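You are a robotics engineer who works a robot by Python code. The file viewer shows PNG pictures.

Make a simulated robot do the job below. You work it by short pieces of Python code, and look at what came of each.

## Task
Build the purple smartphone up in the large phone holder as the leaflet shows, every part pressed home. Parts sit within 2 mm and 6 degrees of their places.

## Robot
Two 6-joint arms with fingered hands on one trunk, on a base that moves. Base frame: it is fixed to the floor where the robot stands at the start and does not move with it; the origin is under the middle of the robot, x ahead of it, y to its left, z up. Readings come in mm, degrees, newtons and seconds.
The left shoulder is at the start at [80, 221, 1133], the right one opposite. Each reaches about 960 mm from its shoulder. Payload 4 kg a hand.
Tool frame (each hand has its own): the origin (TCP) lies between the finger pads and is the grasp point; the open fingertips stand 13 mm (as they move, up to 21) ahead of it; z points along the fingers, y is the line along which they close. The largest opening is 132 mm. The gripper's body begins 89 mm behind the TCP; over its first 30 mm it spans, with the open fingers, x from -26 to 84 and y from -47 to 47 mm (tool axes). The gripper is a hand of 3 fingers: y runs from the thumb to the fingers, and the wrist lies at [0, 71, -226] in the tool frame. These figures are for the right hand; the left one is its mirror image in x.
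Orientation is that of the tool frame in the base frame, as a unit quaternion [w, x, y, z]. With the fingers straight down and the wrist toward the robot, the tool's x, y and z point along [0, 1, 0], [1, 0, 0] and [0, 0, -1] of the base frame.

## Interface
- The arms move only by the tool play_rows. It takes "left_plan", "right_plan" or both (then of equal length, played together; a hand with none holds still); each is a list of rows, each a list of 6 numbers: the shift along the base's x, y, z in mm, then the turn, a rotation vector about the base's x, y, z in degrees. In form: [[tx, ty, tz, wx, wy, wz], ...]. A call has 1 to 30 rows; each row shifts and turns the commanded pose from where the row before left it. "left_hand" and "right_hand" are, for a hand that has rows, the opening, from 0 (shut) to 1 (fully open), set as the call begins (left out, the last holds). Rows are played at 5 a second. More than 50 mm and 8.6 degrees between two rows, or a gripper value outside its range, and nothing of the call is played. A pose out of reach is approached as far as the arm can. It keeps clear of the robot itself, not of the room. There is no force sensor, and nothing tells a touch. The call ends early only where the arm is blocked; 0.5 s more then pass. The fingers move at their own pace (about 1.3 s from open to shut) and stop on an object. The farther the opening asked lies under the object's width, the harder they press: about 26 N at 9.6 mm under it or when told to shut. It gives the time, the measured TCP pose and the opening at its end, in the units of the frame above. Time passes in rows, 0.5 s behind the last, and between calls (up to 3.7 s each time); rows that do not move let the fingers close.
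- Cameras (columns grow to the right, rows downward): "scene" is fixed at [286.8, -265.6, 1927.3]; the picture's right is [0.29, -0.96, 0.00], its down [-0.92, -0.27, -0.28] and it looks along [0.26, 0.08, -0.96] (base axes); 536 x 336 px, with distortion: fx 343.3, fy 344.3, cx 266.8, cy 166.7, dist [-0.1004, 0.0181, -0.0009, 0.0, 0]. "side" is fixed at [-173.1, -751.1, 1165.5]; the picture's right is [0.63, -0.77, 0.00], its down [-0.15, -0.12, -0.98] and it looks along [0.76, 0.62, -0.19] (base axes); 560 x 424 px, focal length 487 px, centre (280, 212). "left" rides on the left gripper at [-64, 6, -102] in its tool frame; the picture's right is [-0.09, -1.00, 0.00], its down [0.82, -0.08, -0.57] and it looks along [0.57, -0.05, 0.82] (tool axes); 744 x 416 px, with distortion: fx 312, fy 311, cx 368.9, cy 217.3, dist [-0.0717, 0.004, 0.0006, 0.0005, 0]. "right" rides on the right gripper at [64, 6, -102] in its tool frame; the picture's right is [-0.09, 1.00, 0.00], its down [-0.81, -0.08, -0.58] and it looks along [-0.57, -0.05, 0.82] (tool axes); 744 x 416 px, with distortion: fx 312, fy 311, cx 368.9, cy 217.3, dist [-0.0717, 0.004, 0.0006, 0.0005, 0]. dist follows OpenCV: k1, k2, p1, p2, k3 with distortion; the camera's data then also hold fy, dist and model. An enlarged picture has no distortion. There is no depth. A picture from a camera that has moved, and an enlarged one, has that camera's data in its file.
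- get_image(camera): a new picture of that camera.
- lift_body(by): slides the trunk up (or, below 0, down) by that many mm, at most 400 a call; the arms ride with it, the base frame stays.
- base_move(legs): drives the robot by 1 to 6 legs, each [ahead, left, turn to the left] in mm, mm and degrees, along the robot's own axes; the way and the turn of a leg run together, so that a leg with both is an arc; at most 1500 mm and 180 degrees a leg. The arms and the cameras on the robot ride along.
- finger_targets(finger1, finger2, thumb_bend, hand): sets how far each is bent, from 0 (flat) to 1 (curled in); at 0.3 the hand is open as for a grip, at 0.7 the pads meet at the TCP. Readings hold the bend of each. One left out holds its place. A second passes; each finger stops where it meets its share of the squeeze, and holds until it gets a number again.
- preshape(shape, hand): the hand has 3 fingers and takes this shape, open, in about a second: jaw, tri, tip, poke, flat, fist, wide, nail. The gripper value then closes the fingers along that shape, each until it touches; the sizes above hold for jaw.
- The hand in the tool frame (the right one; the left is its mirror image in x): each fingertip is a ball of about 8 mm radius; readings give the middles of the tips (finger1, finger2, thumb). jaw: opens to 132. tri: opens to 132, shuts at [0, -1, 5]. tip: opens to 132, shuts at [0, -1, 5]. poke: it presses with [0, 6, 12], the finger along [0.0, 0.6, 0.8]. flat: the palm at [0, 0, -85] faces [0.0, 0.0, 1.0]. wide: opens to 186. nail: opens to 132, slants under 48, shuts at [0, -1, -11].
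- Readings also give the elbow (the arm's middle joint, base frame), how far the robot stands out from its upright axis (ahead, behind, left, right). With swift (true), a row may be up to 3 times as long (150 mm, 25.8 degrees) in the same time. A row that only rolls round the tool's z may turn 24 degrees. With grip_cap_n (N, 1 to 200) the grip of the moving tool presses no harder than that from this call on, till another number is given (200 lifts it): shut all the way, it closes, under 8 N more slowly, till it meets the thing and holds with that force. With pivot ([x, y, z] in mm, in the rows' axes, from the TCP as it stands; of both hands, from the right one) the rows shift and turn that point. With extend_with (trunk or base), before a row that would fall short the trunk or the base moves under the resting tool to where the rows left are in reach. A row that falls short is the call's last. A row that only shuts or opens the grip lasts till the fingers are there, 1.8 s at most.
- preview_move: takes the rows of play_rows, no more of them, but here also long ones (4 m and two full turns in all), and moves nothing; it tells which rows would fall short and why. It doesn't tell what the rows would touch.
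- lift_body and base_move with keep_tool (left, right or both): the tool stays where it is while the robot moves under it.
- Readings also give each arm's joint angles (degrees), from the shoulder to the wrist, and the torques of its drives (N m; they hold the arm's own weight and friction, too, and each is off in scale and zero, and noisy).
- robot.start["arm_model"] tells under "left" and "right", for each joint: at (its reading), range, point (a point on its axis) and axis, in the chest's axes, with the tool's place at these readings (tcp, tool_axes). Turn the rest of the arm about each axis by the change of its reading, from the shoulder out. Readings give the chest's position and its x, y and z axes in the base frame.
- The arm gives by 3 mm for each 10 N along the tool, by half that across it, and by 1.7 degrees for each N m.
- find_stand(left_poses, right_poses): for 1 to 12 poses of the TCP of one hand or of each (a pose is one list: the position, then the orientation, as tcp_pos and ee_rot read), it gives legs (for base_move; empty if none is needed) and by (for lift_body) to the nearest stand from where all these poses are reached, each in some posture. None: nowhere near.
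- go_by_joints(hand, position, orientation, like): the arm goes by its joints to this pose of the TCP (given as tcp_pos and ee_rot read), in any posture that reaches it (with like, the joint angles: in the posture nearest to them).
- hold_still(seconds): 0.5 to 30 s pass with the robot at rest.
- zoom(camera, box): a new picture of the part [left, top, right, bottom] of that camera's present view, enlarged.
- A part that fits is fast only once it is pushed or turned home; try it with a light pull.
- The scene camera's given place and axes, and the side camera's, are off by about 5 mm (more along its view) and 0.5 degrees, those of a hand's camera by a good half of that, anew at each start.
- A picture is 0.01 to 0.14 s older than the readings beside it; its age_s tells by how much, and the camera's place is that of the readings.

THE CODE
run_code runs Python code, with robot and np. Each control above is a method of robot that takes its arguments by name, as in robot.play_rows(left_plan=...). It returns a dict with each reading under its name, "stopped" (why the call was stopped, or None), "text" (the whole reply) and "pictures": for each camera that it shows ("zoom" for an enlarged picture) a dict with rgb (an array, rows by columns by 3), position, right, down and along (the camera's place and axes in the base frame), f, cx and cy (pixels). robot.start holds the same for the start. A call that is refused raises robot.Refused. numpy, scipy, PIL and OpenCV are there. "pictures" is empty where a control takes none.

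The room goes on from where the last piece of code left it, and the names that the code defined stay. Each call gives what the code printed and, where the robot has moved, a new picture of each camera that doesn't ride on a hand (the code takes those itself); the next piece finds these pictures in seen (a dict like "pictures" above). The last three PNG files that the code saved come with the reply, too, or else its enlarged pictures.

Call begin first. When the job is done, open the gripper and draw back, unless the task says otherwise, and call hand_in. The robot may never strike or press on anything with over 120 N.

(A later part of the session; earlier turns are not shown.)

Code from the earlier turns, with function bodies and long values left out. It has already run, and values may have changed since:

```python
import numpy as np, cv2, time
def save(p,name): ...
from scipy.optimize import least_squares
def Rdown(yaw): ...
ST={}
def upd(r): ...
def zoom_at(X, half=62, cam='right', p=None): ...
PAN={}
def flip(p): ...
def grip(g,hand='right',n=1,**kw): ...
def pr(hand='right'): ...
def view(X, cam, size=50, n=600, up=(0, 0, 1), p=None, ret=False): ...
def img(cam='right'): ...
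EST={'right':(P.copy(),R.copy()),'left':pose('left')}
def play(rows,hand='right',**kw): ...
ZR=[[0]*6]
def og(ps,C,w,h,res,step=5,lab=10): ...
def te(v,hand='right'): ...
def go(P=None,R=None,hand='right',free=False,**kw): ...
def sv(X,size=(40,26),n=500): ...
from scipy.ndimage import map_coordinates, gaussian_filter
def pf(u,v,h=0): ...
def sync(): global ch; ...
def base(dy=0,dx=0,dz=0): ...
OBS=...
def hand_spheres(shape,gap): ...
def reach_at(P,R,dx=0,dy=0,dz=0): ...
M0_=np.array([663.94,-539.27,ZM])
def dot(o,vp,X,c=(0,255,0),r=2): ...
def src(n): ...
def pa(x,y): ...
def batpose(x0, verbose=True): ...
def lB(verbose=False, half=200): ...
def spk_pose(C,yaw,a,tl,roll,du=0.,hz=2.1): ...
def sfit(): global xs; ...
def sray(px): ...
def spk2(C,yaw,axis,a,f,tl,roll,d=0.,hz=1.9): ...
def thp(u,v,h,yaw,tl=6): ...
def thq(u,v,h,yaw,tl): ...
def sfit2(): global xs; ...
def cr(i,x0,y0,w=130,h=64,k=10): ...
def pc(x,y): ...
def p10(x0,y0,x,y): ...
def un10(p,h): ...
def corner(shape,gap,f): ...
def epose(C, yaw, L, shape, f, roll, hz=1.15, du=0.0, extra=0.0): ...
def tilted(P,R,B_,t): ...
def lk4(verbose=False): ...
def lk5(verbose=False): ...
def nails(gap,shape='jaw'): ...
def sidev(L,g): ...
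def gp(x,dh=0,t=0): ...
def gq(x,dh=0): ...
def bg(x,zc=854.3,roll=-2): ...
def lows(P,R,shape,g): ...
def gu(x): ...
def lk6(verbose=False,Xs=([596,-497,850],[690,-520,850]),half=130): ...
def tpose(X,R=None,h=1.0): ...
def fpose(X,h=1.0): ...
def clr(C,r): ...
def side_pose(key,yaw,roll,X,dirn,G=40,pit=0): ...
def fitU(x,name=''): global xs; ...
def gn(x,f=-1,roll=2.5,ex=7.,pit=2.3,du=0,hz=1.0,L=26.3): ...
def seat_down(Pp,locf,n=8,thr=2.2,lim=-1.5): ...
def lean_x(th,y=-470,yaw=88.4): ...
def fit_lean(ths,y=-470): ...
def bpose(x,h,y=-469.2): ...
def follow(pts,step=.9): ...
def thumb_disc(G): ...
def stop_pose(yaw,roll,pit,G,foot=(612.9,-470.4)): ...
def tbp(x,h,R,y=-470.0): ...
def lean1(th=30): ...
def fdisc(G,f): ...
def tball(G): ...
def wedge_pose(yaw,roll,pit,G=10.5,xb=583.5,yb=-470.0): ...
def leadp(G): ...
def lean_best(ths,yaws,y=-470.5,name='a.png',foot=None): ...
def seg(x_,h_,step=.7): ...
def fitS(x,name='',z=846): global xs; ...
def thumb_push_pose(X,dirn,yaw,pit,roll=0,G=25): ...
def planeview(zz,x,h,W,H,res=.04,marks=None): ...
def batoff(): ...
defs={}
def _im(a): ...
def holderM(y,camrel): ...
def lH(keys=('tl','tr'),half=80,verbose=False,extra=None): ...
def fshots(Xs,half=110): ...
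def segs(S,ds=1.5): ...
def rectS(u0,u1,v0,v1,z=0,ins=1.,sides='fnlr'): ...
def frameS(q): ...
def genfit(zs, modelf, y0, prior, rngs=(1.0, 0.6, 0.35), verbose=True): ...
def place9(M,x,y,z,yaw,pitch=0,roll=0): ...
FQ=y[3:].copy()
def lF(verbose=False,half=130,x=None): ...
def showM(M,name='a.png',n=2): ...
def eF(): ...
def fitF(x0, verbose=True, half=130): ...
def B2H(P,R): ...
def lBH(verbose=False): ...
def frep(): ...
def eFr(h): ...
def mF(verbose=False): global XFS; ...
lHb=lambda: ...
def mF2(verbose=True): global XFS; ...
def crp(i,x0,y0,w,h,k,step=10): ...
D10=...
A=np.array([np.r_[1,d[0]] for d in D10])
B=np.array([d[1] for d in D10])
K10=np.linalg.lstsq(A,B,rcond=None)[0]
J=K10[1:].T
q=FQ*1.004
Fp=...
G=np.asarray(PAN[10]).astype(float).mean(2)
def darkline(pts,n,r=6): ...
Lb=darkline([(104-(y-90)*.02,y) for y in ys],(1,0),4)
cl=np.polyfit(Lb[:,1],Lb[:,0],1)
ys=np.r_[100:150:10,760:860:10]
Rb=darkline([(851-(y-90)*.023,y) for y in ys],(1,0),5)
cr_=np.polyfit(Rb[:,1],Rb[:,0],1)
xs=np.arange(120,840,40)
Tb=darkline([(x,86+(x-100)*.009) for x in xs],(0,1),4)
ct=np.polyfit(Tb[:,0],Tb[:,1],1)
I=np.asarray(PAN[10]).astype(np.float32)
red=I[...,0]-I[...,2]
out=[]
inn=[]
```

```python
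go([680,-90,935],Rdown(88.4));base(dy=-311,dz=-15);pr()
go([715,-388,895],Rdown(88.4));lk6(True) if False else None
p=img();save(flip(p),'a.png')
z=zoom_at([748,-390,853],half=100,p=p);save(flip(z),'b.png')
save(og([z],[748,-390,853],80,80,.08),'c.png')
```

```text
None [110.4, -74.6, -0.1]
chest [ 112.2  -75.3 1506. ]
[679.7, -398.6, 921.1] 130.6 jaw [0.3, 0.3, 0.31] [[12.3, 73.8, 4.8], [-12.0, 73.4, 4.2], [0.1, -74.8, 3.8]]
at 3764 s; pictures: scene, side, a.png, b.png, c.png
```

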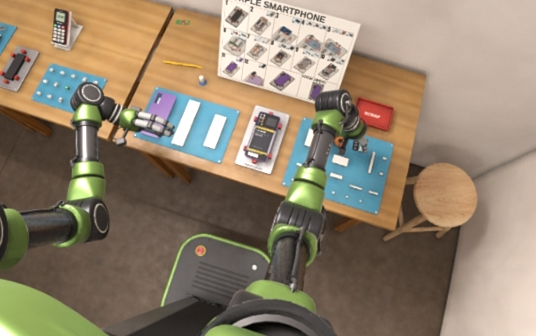

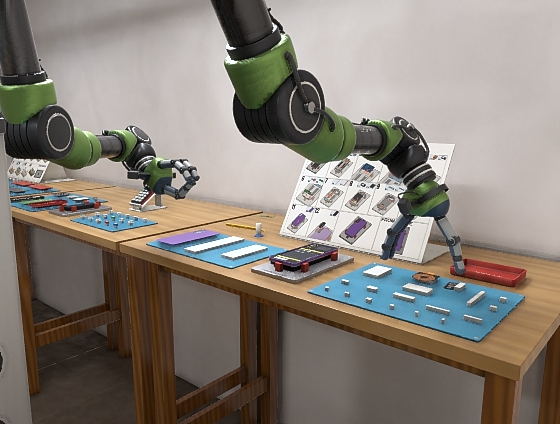

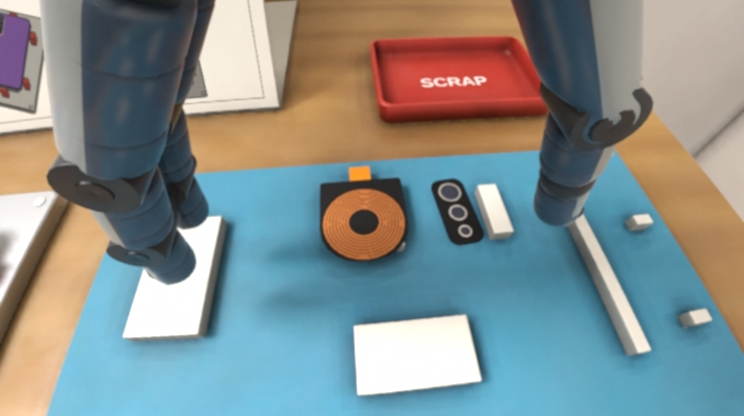

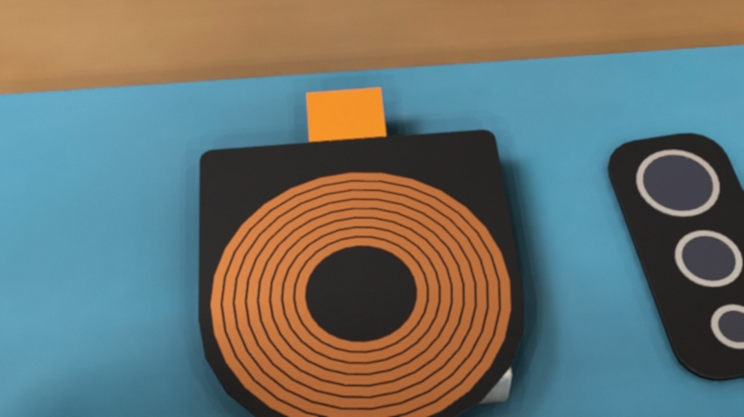

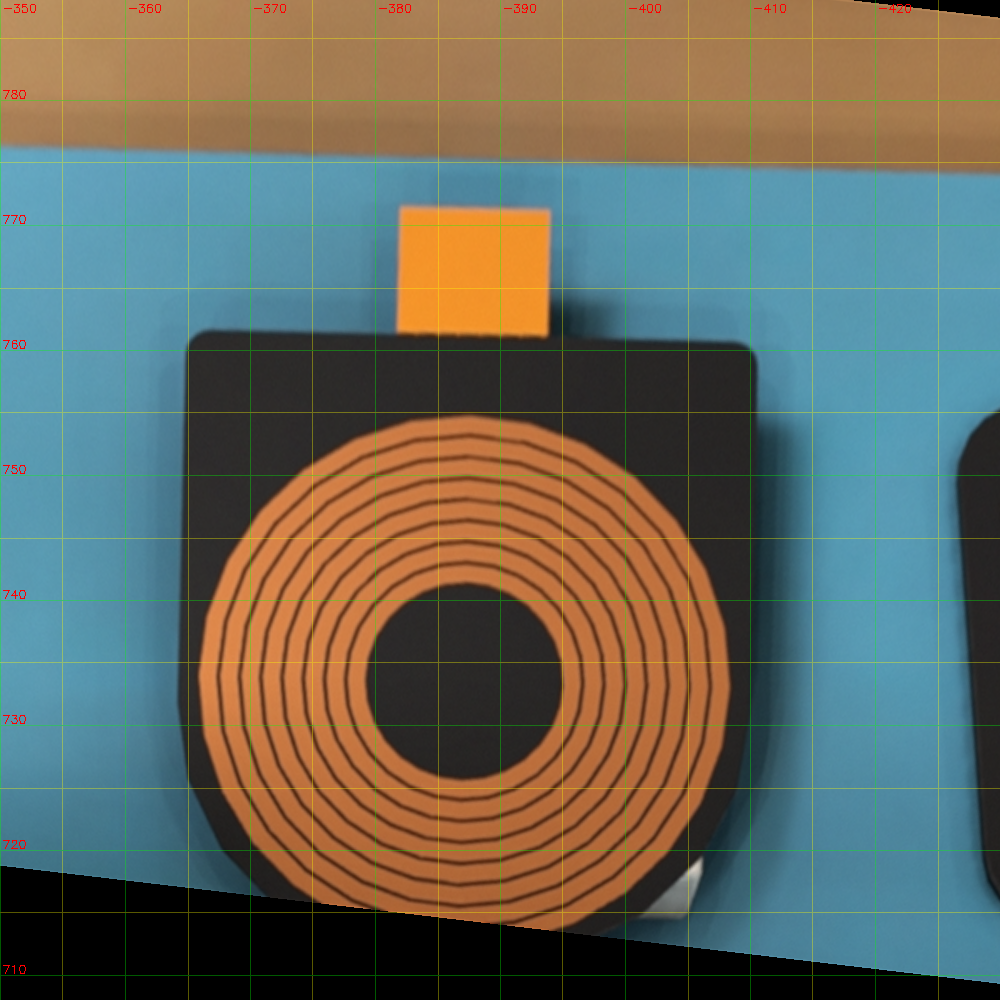

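```python
CV=[z]
go([640,-388,880],Rdown(88.4));sync();lk6(True,Xs=([640,-497,850],[690,-520,850])) if False else None
p=img();z=zoom_at([735,-390,850],half=75,p=p);CV.append(z);save(flip(z),'a.png')
save(sv([738,-392,850],(80,36),1200),'b.png')
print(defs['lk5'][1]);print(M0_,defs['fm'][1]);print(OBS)
```

```text
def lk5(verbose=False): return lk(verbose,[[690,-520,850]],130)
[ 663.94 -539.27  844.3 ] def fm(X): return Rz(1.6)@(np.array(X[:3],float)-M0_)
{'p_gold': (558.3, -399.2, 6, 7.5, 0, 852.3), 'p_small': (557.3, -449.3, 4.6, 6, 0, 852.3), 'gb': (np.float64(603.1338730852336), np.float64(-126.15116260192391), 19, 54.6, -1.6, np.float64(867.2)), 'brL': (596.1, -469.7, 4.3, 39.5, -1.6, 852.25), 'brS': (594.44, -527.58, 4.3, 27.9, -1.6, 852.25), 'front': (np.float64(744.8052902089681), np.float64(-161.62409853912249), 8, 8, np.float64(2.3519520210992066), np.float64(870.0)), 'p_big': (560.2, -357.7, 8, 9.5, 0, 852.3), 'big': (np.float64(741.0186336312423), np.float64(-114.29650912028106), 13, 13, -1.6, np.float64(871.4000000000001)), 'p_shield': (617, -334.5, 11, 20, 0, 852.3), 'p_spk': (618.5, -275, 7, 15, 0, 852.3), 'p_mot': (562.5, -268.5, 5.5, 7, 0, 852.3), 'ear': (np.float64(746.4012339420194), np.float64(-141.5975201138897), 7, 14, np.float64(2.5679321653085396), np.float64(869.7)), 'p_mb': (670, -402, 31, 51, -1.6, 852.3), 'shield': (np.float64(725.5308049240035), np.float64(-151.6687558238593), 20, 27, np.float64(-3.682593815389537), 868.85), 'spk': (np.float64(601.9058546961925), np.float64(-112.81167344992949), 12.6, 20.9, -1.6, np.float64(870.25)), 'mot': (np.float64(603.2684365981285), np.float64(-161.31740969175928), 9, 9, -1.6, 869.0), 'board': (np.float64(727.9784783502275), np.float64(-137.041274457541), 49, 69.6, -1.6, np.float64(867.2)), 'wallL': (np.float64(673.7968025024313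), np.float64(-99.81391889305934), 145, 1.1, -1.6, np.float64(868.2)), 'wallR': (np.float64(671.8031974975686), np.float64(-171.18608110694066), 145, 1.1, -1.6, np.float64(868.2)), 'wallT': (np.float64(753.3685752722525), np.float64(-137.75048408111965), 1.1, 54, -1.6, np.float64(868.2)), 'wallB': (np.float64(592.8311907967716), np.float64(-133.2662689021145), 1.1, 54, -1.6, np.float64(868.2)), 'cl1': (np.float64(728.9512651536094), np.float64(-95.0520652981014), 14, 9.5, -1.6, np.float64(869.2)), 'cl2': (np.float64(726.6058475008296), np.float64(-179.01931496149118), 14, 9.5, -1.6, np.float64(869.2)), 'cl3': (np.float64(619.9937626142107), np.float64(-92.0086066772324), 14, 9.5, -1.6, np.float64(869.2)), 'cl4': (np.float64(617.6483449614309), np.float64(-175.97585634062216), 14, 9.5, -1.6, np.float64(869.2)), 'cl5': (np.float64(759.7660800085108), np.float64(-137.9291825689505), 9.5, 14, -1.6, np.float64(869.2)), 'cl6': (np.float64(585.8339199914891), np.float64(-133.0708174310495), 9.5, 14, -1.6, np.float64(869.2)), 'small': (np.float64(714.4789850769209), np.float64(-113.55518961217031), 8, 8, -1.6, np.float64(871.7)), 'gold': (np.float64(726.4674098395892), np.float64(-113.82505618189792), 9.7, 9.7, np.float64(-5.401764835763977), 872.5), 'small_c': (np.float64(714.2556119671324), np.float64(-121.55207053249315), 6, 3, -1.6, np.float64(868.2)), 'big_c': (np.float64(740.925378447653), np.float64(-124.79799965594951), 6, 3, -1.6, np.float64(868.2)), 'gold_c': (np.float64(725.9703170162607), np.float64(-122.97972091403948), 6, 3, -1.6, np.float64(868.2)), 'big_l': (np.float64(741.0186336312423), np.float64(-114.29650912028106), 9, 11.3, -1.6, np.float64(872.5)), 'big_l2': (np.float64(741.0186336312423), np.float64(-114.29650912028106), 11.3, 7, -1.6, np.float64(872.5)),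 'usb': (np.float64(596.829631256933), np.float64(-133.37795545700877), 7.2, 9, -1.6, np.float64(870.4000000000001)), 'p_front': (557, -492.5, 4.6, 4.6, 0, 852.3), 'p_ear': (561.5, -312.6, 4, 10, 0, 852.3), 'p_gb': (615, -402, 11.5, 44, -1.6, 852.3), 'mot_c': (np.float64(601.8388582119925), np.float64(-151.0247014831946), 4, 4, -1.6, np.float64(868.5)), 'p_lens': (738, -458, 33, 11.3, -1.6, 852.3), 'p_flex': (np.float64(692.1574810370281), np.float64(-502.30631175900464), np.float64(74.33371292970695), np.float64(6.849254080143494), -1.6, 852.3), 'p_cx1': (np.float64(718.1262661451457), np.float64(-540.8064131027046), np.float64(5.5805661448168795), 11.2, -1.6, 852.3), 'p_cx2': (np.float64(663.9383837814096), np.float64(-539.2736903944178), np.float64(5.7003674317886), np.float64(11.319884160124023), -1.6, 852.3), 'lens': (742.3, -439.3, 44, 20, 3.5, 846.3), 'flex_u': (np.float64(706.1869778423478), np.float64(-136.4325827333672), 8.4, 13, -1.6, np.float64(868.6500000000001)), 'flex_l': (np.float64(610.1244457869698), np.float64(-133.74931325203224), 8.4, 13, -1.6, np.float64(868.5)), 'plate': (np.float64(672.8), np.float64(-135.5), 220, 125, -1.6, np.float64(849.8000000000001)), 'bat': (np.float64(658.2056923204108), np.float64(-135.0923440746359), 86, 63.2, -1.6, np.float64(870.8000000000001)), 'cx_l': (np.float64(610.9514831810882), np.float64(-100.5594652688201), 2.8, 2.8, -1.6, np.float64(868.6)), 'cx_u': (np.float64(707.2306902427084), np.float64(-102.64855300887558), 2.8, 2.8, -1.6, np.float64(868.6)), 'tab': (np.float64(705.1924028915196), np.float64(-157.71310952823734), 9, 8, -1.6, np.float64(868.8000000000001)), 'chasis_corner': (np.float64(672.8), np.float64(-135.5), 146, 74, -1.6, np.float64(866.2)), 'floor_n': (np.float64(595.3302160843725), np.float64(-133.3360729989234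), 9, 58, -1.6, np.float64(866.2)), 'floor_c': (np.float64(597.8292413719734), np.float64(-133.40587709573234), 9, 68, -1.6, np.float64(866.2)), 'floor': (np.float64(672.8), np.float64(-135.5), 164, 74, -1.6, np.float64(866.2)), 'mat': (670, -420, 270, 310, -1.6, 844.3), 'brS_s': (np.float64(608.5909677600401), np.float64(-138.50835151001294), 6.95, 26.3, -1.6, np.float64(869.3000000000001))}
at 3765 s; pictures: scene, side, a.png, b.png
```

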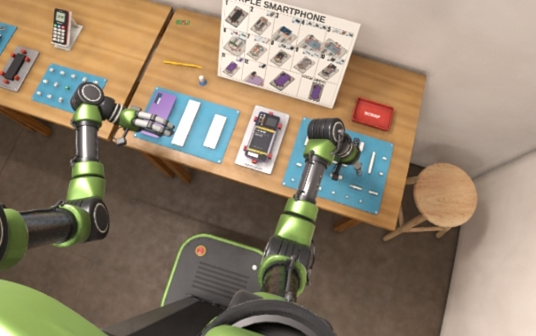

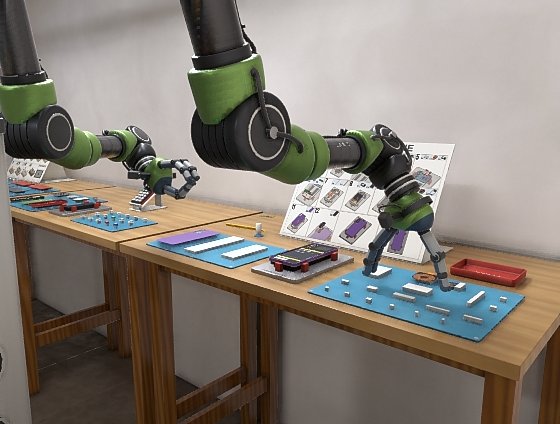

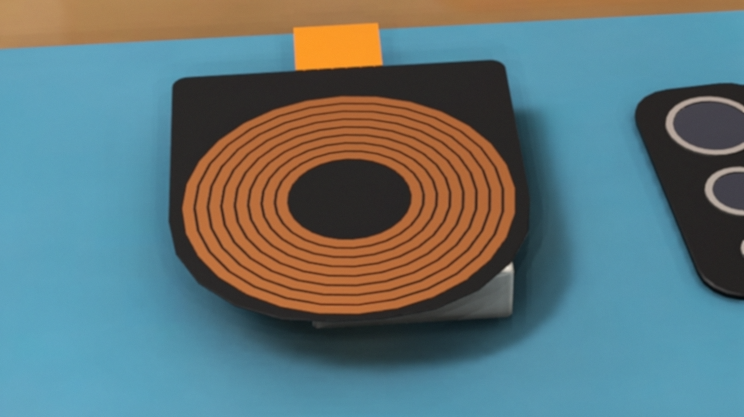

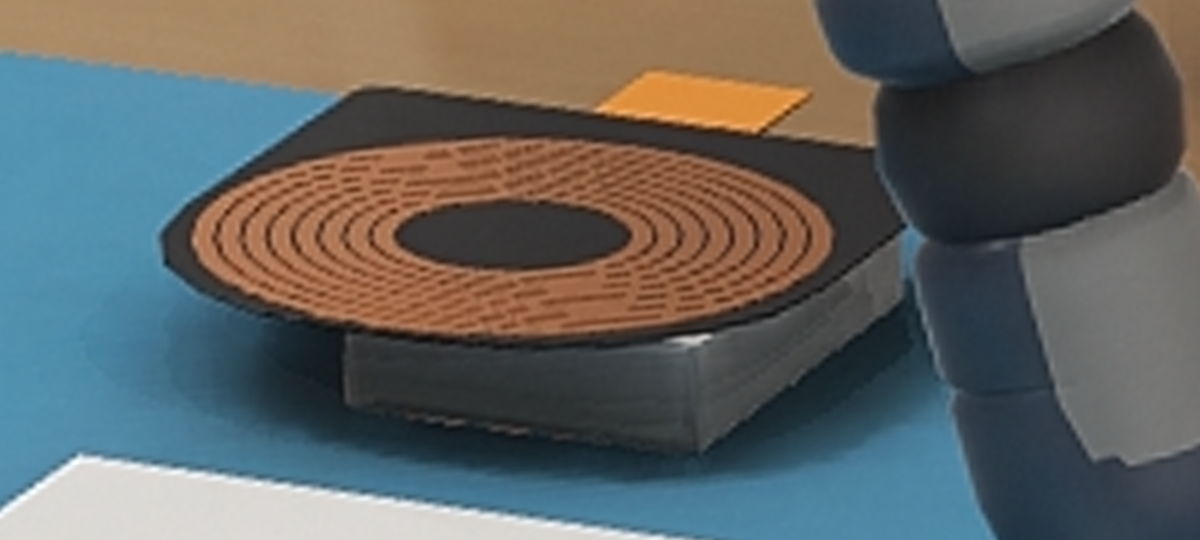

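```python
go([660,-388,890],Rdown(112.4));upd(robot.preshape(shape='nail',hand='right'));grip(40/132);play(ZR*3);pr()
sync();vp=view(te([0,0,-8]),'side',(80,36),1400,ret=True);o=vp['rgb'].copy()
S,nm=hand_spheres('nail',ST['right_finger_gap']);P,R=EST['right']
save(o,'a.png');dot(o,vp,P+S[[k.endswith('n') for k in nm],:3]@R.T,r=2);dot(o,vp,[te(t) for t in ST['right_fingertips']],(255,0,0),3);save(o,'b.png')
save(flip(img()),'c.png')
```

```text
[659.6, -389.7, 890.9] 39.4 nail [0.62, 0.62, 0.48] [[11.9, 28.0, -11.3], [-12.2, 28.2, -9.6], [0.8, -29.0, -12.7]]
at 3770 s; pictures: scene, side, a.png, b.png, c.png
```

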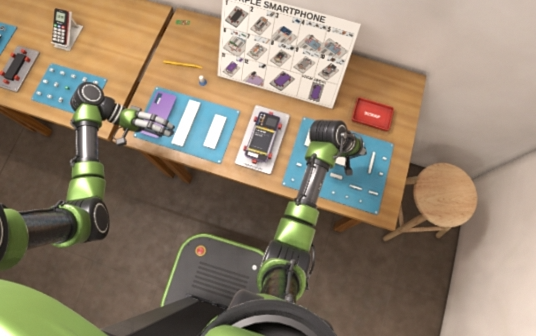

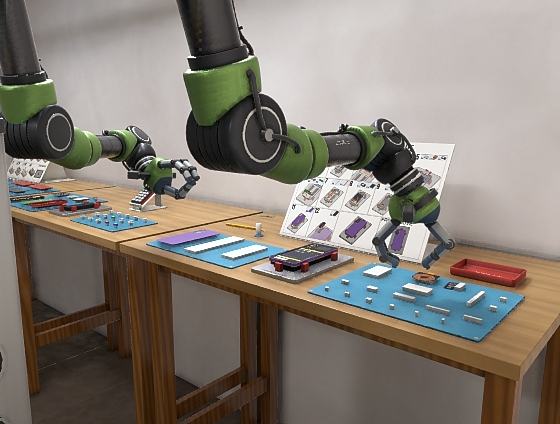

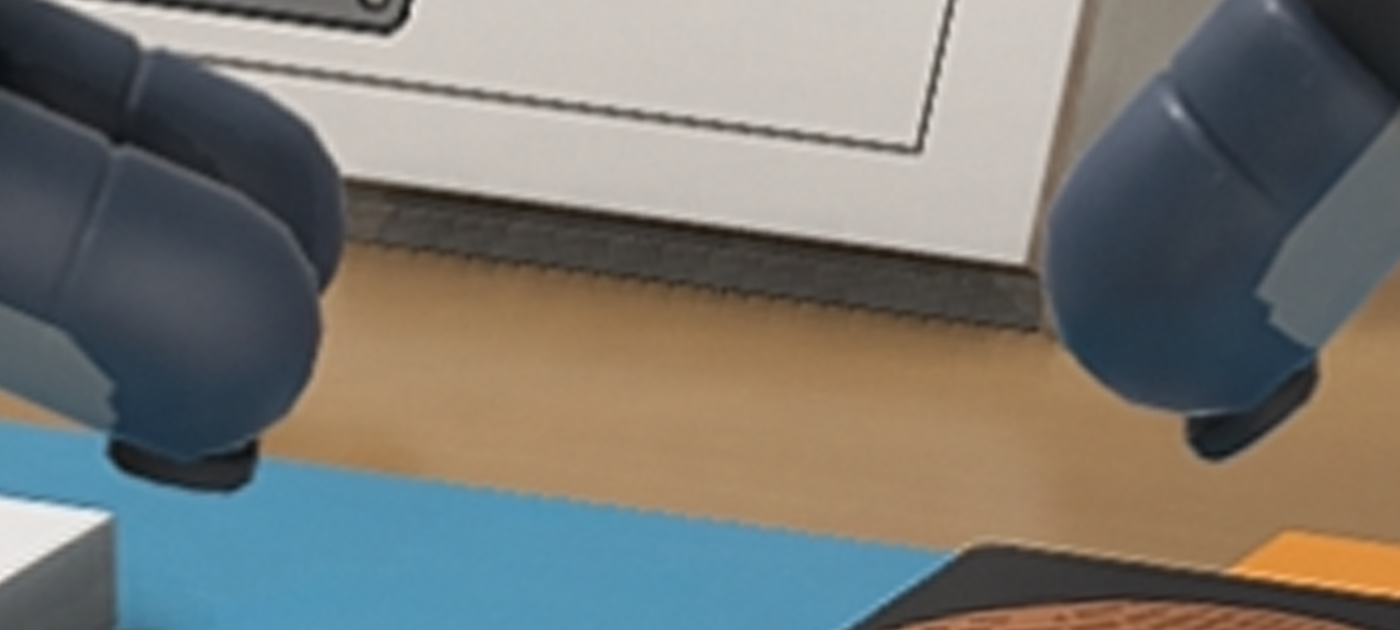

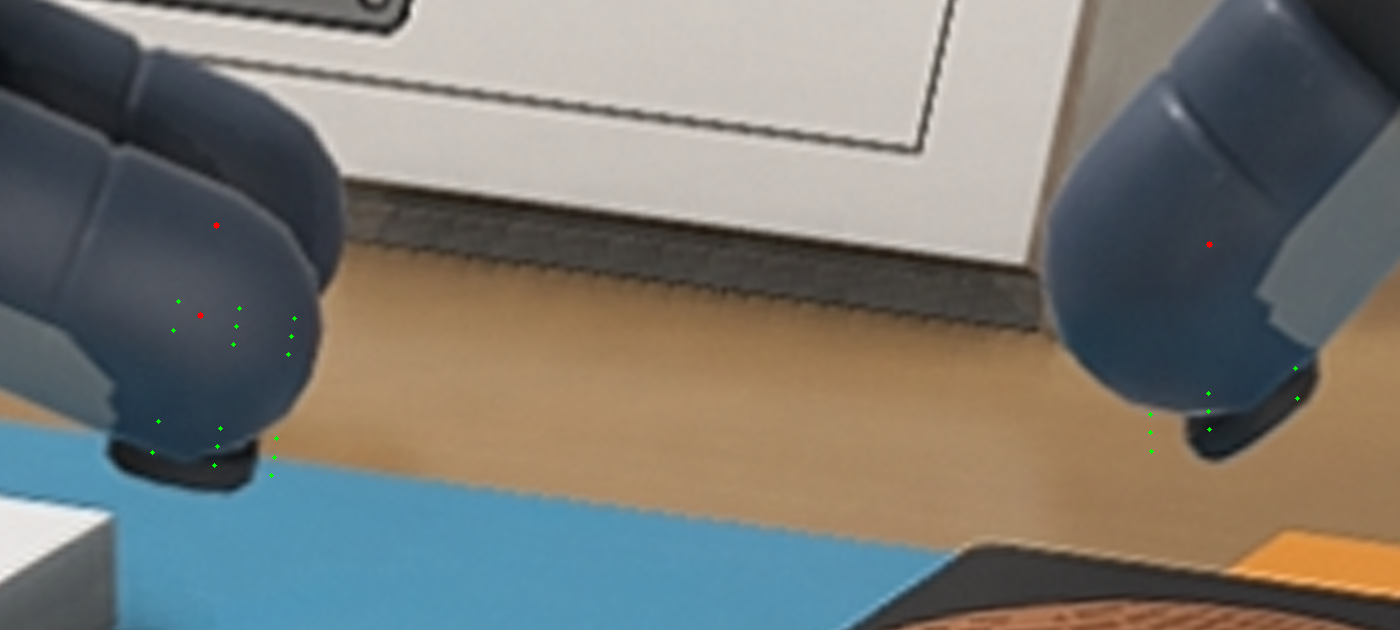

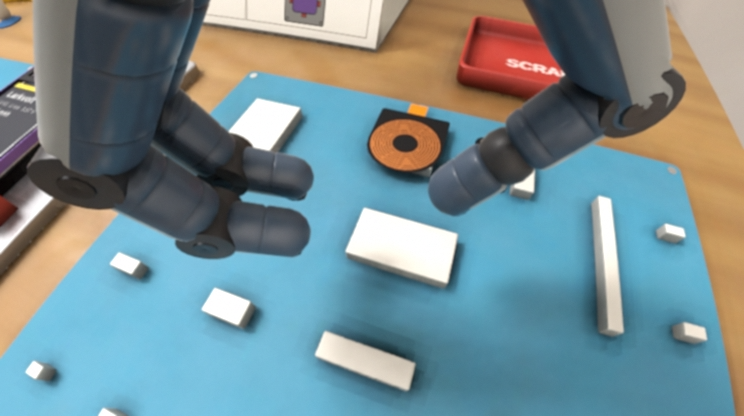

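```python
L=[]
for shp_ in ('jaw','tri','tip'):
    upd(robot.preshape(shape=shp_,hand='right'));grip(45/132);play(ZR*3);pr()
    L.append(view(te([0,0,3]),'side',(80,30),1200))
save(np.vstack(L),'a.png');save(flip(img()),'c.png')
```

```text
[659.6, -389.7, 890.9] 45.1 jaw [0.57, 0.56, 0.56] [[11.7, 30.0, 5.1], [-11.7, 29.9, 5.6], [0.2, -32.0, 3.7]]
[659.6, -389.7, 890.9] 43.8 tri [0.56, 0.57, 0.57] [[12.2, 31.2, 5.3], [-12.4, 30.5, 5.2], [0.1, -31.1, 5.4]]
[659.6, -389.7, 890.9] 44.9 tip [0.57, 0.57, 0.56] [[11.9, 30.2, 5.1], [-12.1, 29.4, 4.8], [0.3, -31.0, 3.4]]
at 3782 s; pictures: scene, side, a.png, c.png
```

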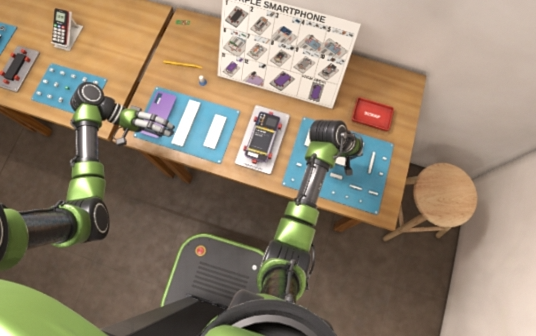

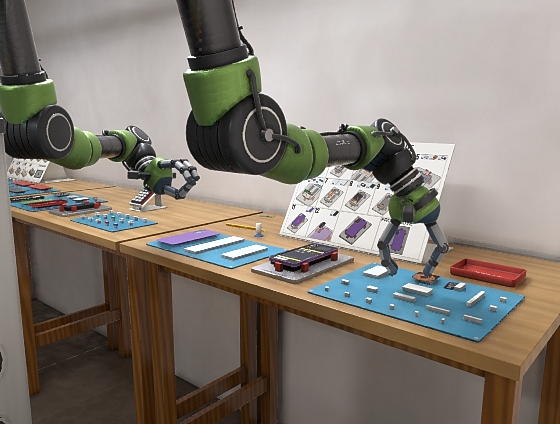

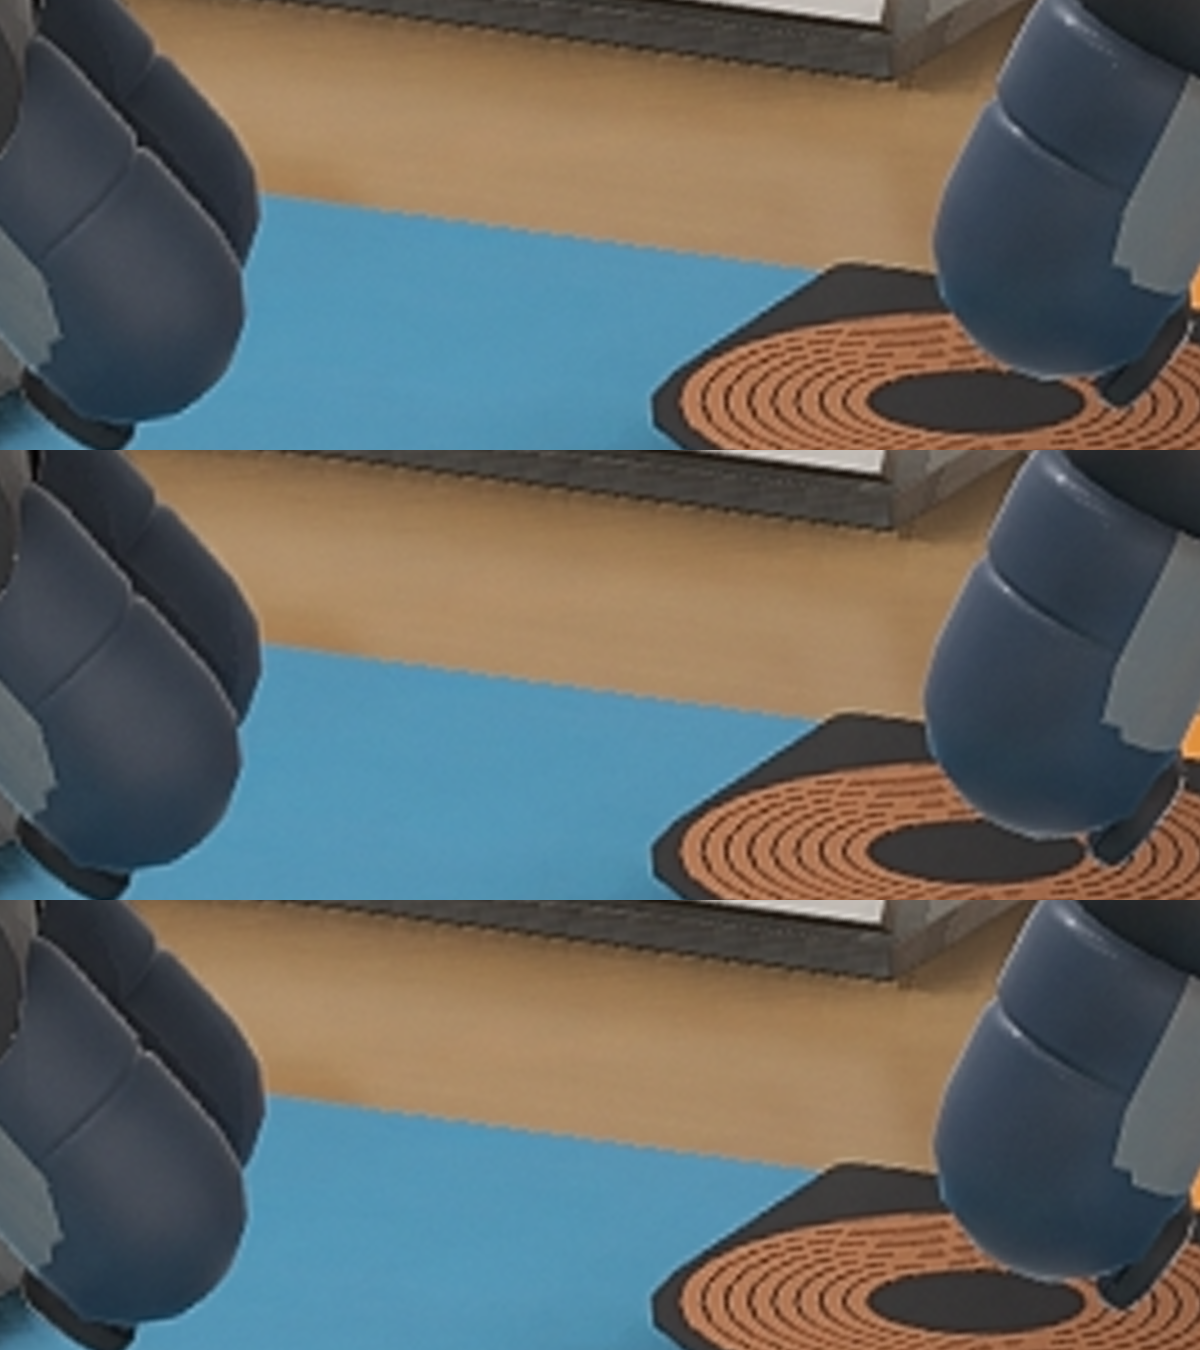

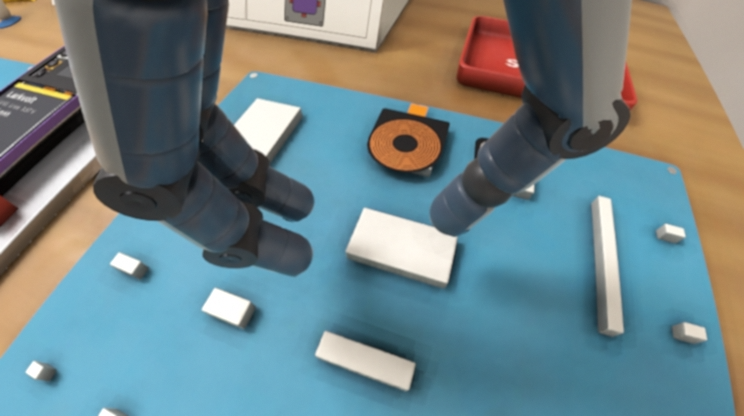

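```python
import re
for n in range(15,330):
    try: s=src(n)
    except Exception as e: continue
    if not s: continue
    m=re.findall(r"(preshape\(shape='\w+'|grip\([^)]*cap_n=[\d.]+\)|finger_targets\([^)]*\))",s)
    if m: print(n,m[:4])
save(flip(img()),'c.png')
```

```text
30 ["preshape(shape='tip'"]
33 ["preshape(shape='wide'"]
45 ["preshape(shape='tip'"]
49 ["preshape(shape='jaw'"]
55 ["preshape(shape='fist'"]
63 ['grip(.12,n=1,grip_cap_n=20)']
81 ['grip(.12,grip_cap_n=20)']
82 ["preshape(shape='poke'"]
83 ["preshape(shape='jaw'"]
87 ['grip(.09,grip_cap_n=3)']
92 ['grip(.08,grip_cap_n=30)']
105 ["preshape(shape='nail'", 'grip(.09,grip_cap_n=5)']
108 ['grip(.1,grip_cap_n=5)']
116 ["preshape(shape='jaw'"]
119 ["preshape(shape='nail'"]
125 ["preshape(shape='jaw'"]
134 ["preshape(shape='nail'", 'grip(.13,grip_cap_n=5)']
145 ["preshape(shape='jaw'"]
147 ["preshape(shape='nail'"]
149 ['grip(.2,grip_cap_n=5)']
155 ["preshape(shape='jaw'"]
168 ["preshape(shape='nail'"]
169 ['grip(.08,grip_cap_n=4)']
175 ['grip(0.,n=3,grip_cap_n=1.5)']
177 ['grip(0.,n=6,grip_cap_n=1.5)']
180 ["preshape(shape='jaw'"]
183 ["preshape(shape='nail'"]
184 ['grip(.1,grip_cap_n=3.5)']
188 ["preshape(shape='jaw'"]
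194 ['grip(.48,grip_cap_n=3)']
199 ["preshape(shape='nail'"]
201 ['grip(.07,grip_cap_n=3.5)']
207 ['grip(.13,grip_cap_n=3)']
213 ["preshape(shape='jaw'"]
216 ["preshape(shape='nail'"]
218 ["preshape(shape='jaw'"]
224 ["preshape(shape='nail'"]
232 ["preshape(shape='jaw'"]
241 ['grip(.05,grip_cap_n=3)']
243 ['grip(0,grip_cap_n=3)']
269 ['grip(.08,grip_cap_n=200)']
at 3782 s; pictures: c.png
```

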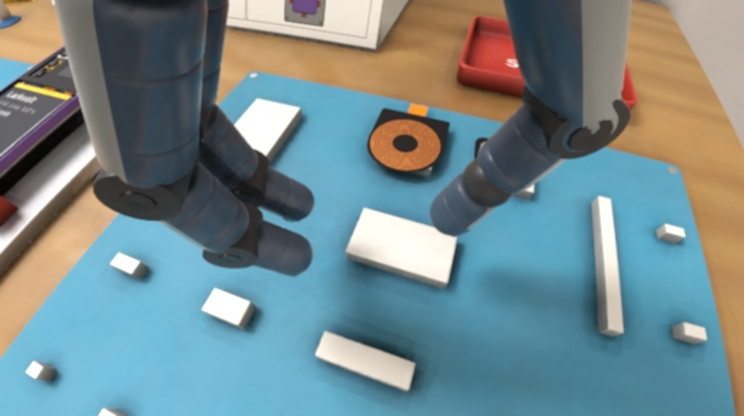

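```python
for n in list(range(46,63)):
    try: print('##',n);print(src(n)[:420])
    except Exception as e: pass
save(flip(img()),'c.png')
```

```text
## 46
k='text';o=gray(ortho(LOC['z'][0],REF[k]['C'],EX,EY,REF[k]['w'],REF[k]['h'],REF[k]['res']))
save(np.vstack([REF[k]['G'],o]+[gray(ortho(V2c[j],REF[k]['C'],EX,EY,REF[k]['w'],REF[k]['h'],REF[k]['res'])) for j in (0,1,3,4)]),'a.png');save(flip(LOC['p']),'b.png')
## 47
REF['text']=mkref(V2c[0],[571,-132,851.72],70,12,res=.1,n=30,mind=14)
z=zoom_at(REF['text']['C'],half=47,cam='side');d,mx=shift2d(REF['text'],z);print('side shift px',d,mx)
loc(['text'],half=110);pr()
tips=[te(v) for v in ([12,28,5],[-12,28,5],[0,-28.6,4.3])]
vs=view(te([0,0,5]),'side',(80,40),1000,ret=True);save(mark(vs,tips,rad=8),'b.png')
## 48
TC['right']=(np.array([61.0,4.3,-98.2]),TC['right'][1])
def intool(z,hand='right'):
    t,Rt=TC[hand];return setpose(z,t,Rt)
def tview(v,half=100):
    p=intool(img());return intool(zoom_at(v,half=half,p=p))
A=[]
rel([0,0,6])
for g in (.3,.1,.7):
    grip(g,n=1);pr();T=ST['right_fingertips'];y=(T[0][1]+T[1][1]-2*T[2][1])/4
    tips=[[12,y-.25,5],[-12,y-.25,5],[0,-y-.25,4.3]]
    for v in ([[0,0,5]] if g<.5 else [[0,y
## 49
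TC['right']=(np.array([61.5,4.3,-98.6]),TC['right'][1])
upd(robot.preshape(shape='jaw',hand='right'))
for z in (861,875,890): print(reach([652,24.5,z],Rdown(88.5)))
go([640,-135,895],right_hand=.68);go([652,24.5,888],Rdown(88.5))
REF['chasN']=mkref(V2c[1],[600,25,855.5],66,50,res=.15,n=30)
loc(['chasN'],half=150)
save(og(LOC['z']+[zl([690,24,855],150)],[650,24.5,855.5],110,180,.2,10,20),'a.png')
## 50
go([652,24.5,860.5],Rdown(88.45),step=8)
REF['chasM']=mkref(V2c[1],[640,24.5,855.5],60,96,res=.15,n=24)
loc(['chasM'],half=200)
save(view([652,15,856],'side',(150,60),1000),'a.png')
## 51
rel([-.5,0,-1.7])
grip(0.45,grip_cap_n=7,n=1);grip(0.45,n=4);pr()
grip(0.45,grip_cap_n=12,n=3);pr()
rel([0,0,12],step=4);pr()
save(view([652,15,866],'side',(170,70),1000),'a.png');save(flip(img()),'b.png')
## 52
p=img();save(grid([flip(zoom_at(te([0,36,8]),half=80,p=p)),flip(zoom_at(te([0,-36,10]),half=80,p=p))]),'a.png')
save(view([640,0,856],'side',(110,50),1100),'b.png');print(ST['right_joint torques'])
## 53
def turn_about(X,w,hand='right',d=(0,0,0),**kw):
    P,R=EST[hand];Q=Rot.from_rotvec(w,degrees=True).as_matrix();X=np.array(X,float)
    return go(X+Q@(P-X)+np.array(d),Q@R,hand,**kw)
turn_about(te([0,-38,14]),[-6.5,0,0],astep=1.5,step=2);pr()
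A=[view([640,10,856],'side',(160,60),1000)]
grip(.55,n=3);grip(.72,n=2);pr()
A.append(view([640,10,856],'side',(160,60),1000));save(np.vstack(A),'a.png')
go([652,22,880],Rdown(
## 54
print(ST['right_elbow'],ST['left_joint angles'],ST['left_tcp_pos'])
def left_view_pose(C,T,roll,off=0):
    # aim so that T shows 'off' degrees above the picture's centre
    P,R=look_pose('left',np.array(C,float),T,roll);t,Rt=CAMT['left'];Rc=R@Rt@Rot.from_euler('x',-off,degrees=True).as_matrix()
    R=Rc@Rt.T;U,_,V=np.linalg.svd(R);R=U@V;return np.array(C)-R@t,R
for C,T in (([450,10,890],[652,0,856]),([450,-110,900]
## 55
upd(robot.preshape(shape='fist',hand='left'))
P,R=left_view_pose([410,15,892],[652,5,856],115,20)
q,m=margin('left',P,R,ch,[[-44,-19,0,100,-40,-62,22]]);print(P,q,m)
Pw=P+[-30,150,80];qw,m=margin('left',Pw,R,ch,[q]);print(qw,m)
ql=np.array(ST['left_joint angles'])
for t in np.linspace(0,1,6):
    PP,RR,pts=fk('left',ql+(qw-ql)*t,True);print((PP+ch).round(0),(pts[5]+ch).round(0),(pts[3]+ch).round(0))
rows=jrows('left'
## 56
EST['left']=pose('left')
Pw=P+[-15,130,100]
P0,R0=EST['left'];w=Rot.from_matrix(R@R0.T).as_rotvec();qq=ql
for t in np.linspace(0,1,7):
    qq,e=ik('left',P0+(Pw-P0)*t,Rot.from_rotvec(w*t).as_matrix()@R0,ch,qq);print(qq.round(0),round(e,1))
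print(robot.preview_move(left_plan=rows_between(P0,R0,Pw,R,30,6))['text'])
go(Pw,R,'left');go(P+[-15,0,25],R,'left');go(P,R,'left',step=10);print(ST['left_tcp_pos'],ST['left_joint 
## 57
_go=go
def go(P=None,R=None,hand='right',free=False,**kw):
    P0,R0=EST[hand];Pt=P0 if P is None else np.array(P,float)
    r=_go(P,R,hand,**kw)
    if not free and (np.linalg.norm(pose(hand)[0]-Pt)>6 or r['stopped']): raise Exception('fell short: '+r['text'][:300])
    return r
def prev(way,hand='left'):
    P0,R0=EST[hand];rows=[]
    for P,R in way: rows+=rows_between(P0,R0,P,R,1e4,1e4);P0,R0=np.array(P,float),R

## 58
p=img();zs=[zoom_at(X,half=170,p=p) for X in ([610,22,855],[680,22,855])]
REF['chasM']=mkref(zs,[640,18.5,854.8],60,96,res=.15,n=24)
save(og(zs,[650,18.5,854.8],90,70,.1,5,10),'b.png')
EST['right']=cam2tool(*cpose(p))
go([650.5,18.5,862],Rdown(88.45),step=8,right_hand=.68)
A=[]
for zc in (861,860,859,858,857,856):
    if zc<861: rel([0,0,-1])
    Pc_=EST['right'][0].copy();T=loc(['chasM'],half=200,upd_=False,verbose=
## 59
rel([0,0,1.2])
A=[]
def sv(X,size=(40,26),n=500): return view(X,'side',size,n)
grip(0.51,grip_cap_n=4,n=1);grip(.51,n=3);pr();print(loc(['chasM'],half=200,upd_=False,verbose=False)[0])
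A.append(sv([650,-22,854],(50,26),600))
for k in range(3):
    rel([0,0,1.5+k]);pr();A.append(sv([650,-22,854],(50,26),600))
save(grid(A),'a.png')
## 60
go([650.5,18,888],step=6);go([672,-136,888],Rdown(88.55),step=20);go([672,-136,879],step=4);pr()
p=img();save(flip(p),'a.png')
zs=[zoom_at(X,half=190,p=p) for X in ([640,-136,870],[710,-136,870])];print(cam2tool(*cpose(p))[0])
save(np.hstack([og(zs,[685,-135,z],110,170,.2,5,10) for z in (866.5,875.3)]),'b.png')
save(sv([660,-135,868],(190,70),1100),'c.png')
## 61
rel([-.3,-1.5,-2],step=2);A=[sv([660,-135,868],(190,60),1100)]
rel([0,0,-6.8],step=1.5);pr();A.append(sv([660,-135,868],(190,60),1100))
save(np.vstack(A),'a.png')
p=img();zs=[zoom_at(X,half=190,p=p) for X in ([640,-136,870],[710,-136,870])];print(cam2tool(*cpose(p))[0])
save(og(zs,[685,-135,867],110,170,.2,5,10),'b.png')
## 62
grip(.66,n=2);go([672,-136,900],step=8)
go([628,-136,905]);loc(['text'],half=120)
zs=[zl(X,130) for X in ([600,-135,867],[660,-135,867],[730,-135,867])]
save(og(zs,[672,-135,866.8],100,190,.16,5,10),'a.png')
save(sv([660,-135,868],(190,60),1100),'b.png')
at 3782 s; pictures: c.png
```

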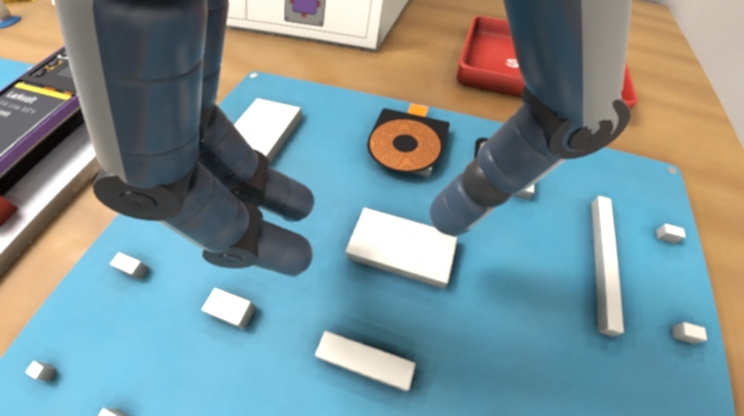

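```python
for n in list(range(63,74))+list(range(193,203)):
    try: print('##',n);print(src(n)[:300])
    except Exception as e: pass
save(flip(img()),'c.png')
```

```text
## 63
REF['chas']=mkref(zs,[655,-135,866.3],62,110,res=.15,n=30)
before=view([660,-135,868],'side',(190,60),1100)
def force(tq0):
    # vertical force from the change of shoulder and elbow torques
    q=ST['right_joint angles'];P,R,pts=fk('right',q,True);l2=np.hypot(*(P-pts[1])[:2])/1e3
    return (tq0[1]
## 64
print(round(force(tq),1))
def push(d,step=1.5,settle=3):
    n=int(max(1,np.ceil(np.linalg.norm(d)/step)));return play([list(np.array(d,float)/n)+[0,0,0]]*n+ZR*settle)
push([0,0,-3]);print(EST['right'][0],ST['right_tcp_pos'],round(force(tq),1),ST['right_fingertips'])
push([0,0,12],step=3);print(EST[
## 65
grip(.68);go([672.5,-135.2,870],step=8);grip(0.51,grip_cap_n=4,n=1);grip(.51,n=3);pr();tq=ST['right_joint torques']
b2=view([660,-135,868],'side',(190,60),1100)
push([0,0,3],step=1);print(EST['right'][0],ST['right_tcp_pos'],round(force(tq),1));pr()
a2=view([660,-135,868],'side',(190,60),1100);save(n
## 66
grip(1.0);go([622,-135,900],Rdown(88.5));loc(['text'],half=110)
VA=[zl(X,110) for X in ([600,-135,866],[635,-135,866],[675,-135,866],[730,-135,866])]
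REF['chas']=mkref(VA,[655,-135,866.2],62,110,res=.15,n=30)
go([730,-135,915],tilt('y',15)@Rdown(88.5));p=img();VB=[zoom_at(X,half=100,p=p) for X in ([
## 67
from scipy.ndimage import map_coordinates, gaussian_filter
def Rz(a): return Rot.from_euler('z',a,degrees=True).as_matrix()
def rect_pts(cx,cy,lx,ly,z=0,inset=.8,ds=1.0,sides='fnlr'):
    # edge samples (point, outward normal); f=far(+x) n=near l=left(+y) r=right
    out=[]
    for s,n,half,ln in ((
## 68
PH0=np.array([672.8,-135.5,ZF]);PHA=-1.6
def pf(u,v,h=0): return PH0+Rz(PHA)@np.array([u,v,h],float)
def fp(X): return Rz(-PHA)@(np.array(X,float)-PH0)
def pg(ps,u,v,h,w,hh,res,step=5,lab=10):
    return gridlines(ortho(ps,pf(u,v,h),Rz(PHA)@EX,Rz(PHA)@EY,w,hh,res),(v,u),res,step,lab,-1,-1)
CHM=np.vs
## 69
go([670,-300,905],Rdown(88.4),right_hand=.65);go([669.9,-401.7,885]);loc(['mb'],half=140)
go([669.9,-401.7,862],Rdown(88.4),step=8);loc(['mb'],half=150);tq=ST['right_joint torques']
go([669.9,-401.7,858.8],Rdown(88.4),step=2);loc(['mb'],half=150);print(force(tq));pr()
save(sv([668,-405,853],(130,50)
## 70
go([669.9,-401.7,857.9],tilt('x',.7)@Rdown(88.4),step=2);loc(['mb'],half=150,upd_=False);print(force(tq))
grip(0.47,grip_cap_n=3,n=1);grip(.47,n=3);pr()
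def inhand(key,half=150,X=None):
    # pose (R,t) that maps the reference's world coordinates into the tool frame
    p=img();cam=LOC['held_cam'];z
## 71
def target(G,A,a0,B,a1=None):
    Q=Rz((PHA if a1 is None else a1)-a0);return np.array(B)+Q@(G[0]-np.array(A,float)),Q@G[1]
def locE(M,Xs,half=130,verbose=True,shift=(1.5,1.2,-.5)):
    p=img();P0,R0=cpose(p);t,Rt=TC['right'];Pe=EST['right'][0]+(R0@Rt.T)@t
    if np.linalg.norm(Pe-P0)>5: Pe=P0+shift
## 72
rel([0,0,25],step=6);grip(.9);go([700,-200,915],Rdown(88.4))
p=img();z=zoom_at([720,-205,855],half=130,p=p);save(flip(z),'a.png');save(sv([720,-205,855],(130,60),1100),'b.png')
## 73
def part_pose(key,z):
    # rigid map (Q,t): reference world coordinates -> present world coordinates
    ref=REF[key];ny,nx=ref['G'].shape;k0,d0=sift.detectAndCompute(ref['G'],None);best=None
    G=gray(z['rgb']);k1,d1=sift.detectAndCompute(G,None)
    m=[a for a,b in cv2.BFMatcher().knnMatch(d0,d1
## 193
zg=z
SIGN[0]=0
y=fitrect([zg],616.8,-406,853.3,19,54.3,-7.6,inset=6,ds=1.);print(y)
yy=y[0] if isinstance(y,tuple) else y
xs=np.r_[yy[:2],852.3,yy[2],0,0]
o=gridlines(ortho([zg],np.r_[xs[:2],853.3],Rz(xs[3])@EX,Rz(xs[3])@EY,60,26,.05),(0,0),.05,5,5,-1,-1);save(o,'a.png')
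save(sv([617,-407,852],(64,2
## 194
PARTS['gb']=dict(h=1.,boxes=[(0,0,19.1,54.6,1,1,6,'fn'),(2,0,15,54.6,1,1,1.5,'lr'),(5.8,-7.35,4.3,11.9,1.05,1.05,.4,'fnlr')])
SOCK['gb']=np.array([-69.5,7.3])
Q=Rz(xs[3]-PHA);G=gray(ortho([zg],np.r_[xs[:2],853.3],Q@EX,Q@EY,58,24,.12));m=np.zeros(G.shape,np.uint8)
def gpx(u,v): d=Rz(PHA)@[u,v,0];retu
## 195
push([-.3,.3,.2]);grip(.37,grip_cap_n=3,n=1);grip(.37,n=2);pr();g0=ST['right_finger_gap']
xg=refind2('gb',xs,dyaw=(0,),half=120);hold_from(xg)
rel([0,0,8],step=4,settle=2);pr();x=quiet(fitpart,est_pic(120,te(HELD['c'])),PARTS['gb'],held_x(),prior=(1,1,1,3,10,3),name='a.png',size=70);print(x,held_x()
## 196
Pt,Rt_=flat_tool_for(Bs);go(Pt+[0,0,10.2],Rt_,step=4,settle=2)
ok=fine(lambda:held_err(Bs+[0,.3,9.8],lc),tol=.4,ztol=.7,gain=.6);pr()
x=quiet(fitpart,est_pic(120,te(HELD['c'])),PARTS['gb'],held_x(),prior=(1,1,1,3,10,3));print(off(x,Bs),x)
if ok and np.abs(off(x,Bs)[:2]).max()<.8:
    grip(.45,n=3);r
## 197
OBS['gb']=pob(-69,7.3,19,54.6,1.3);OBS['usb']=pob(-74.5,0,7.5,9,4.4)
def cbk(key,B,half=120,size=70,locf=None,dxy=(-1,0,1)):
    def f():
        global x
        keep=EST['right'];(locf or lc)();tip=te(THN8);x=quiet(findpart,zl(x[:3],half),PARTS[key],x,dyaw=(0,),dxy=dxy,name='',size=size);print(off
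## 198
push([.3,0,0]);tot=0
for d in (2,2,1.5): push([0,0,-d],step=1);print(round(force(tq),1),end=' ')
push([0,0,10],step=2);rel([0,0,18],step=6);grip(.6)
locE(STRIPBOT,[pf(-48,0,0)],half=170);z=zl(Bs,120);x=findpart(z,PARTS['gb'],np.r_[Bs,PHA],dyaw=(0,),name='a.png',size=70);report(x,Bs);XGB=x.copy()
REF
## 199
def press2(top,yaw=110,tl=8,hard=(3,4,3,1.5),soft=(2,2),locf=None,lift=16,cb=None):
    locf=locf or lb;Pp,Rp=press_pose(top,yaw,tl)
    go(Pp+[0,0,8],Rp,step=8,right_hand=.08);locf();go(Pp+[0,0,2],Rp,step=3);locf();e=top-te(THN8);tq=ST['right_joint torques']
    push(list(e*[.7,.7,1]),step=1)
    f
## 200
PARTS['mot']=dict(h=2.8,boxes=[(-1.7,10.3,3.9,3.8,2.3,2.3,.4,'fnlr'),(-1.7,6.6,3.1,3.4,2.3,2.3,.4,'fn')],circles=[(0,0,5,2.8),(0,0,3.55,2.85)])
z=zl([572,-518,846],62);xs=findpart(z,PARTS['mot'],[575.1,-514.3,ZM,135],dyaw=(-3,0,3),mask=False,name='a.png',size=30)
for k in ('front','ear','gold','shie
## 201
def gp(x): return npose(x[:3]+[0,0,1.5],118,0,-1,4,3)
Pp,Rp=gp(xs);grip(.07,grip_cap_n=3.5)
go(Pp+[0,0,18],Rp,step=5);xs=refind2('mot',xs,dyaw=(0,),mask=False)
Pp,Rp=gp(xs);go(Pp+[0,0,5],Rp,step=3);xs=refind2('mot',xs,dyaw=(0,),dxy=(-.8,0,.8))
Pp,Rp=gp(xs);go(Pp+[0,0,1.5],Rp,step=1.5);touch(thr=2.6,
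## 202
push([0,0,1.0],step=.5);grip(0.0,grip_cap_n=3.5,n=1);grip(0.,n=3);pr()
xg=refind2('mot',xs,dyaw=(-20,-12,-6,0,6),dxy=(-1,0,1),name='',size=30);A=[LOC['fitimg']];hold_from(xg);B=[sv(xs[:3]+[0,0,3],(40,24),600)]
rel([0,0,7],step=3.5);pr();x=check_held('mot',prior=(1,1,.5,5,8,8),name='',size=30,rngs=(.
at 3782 s; pictures: c.png
```

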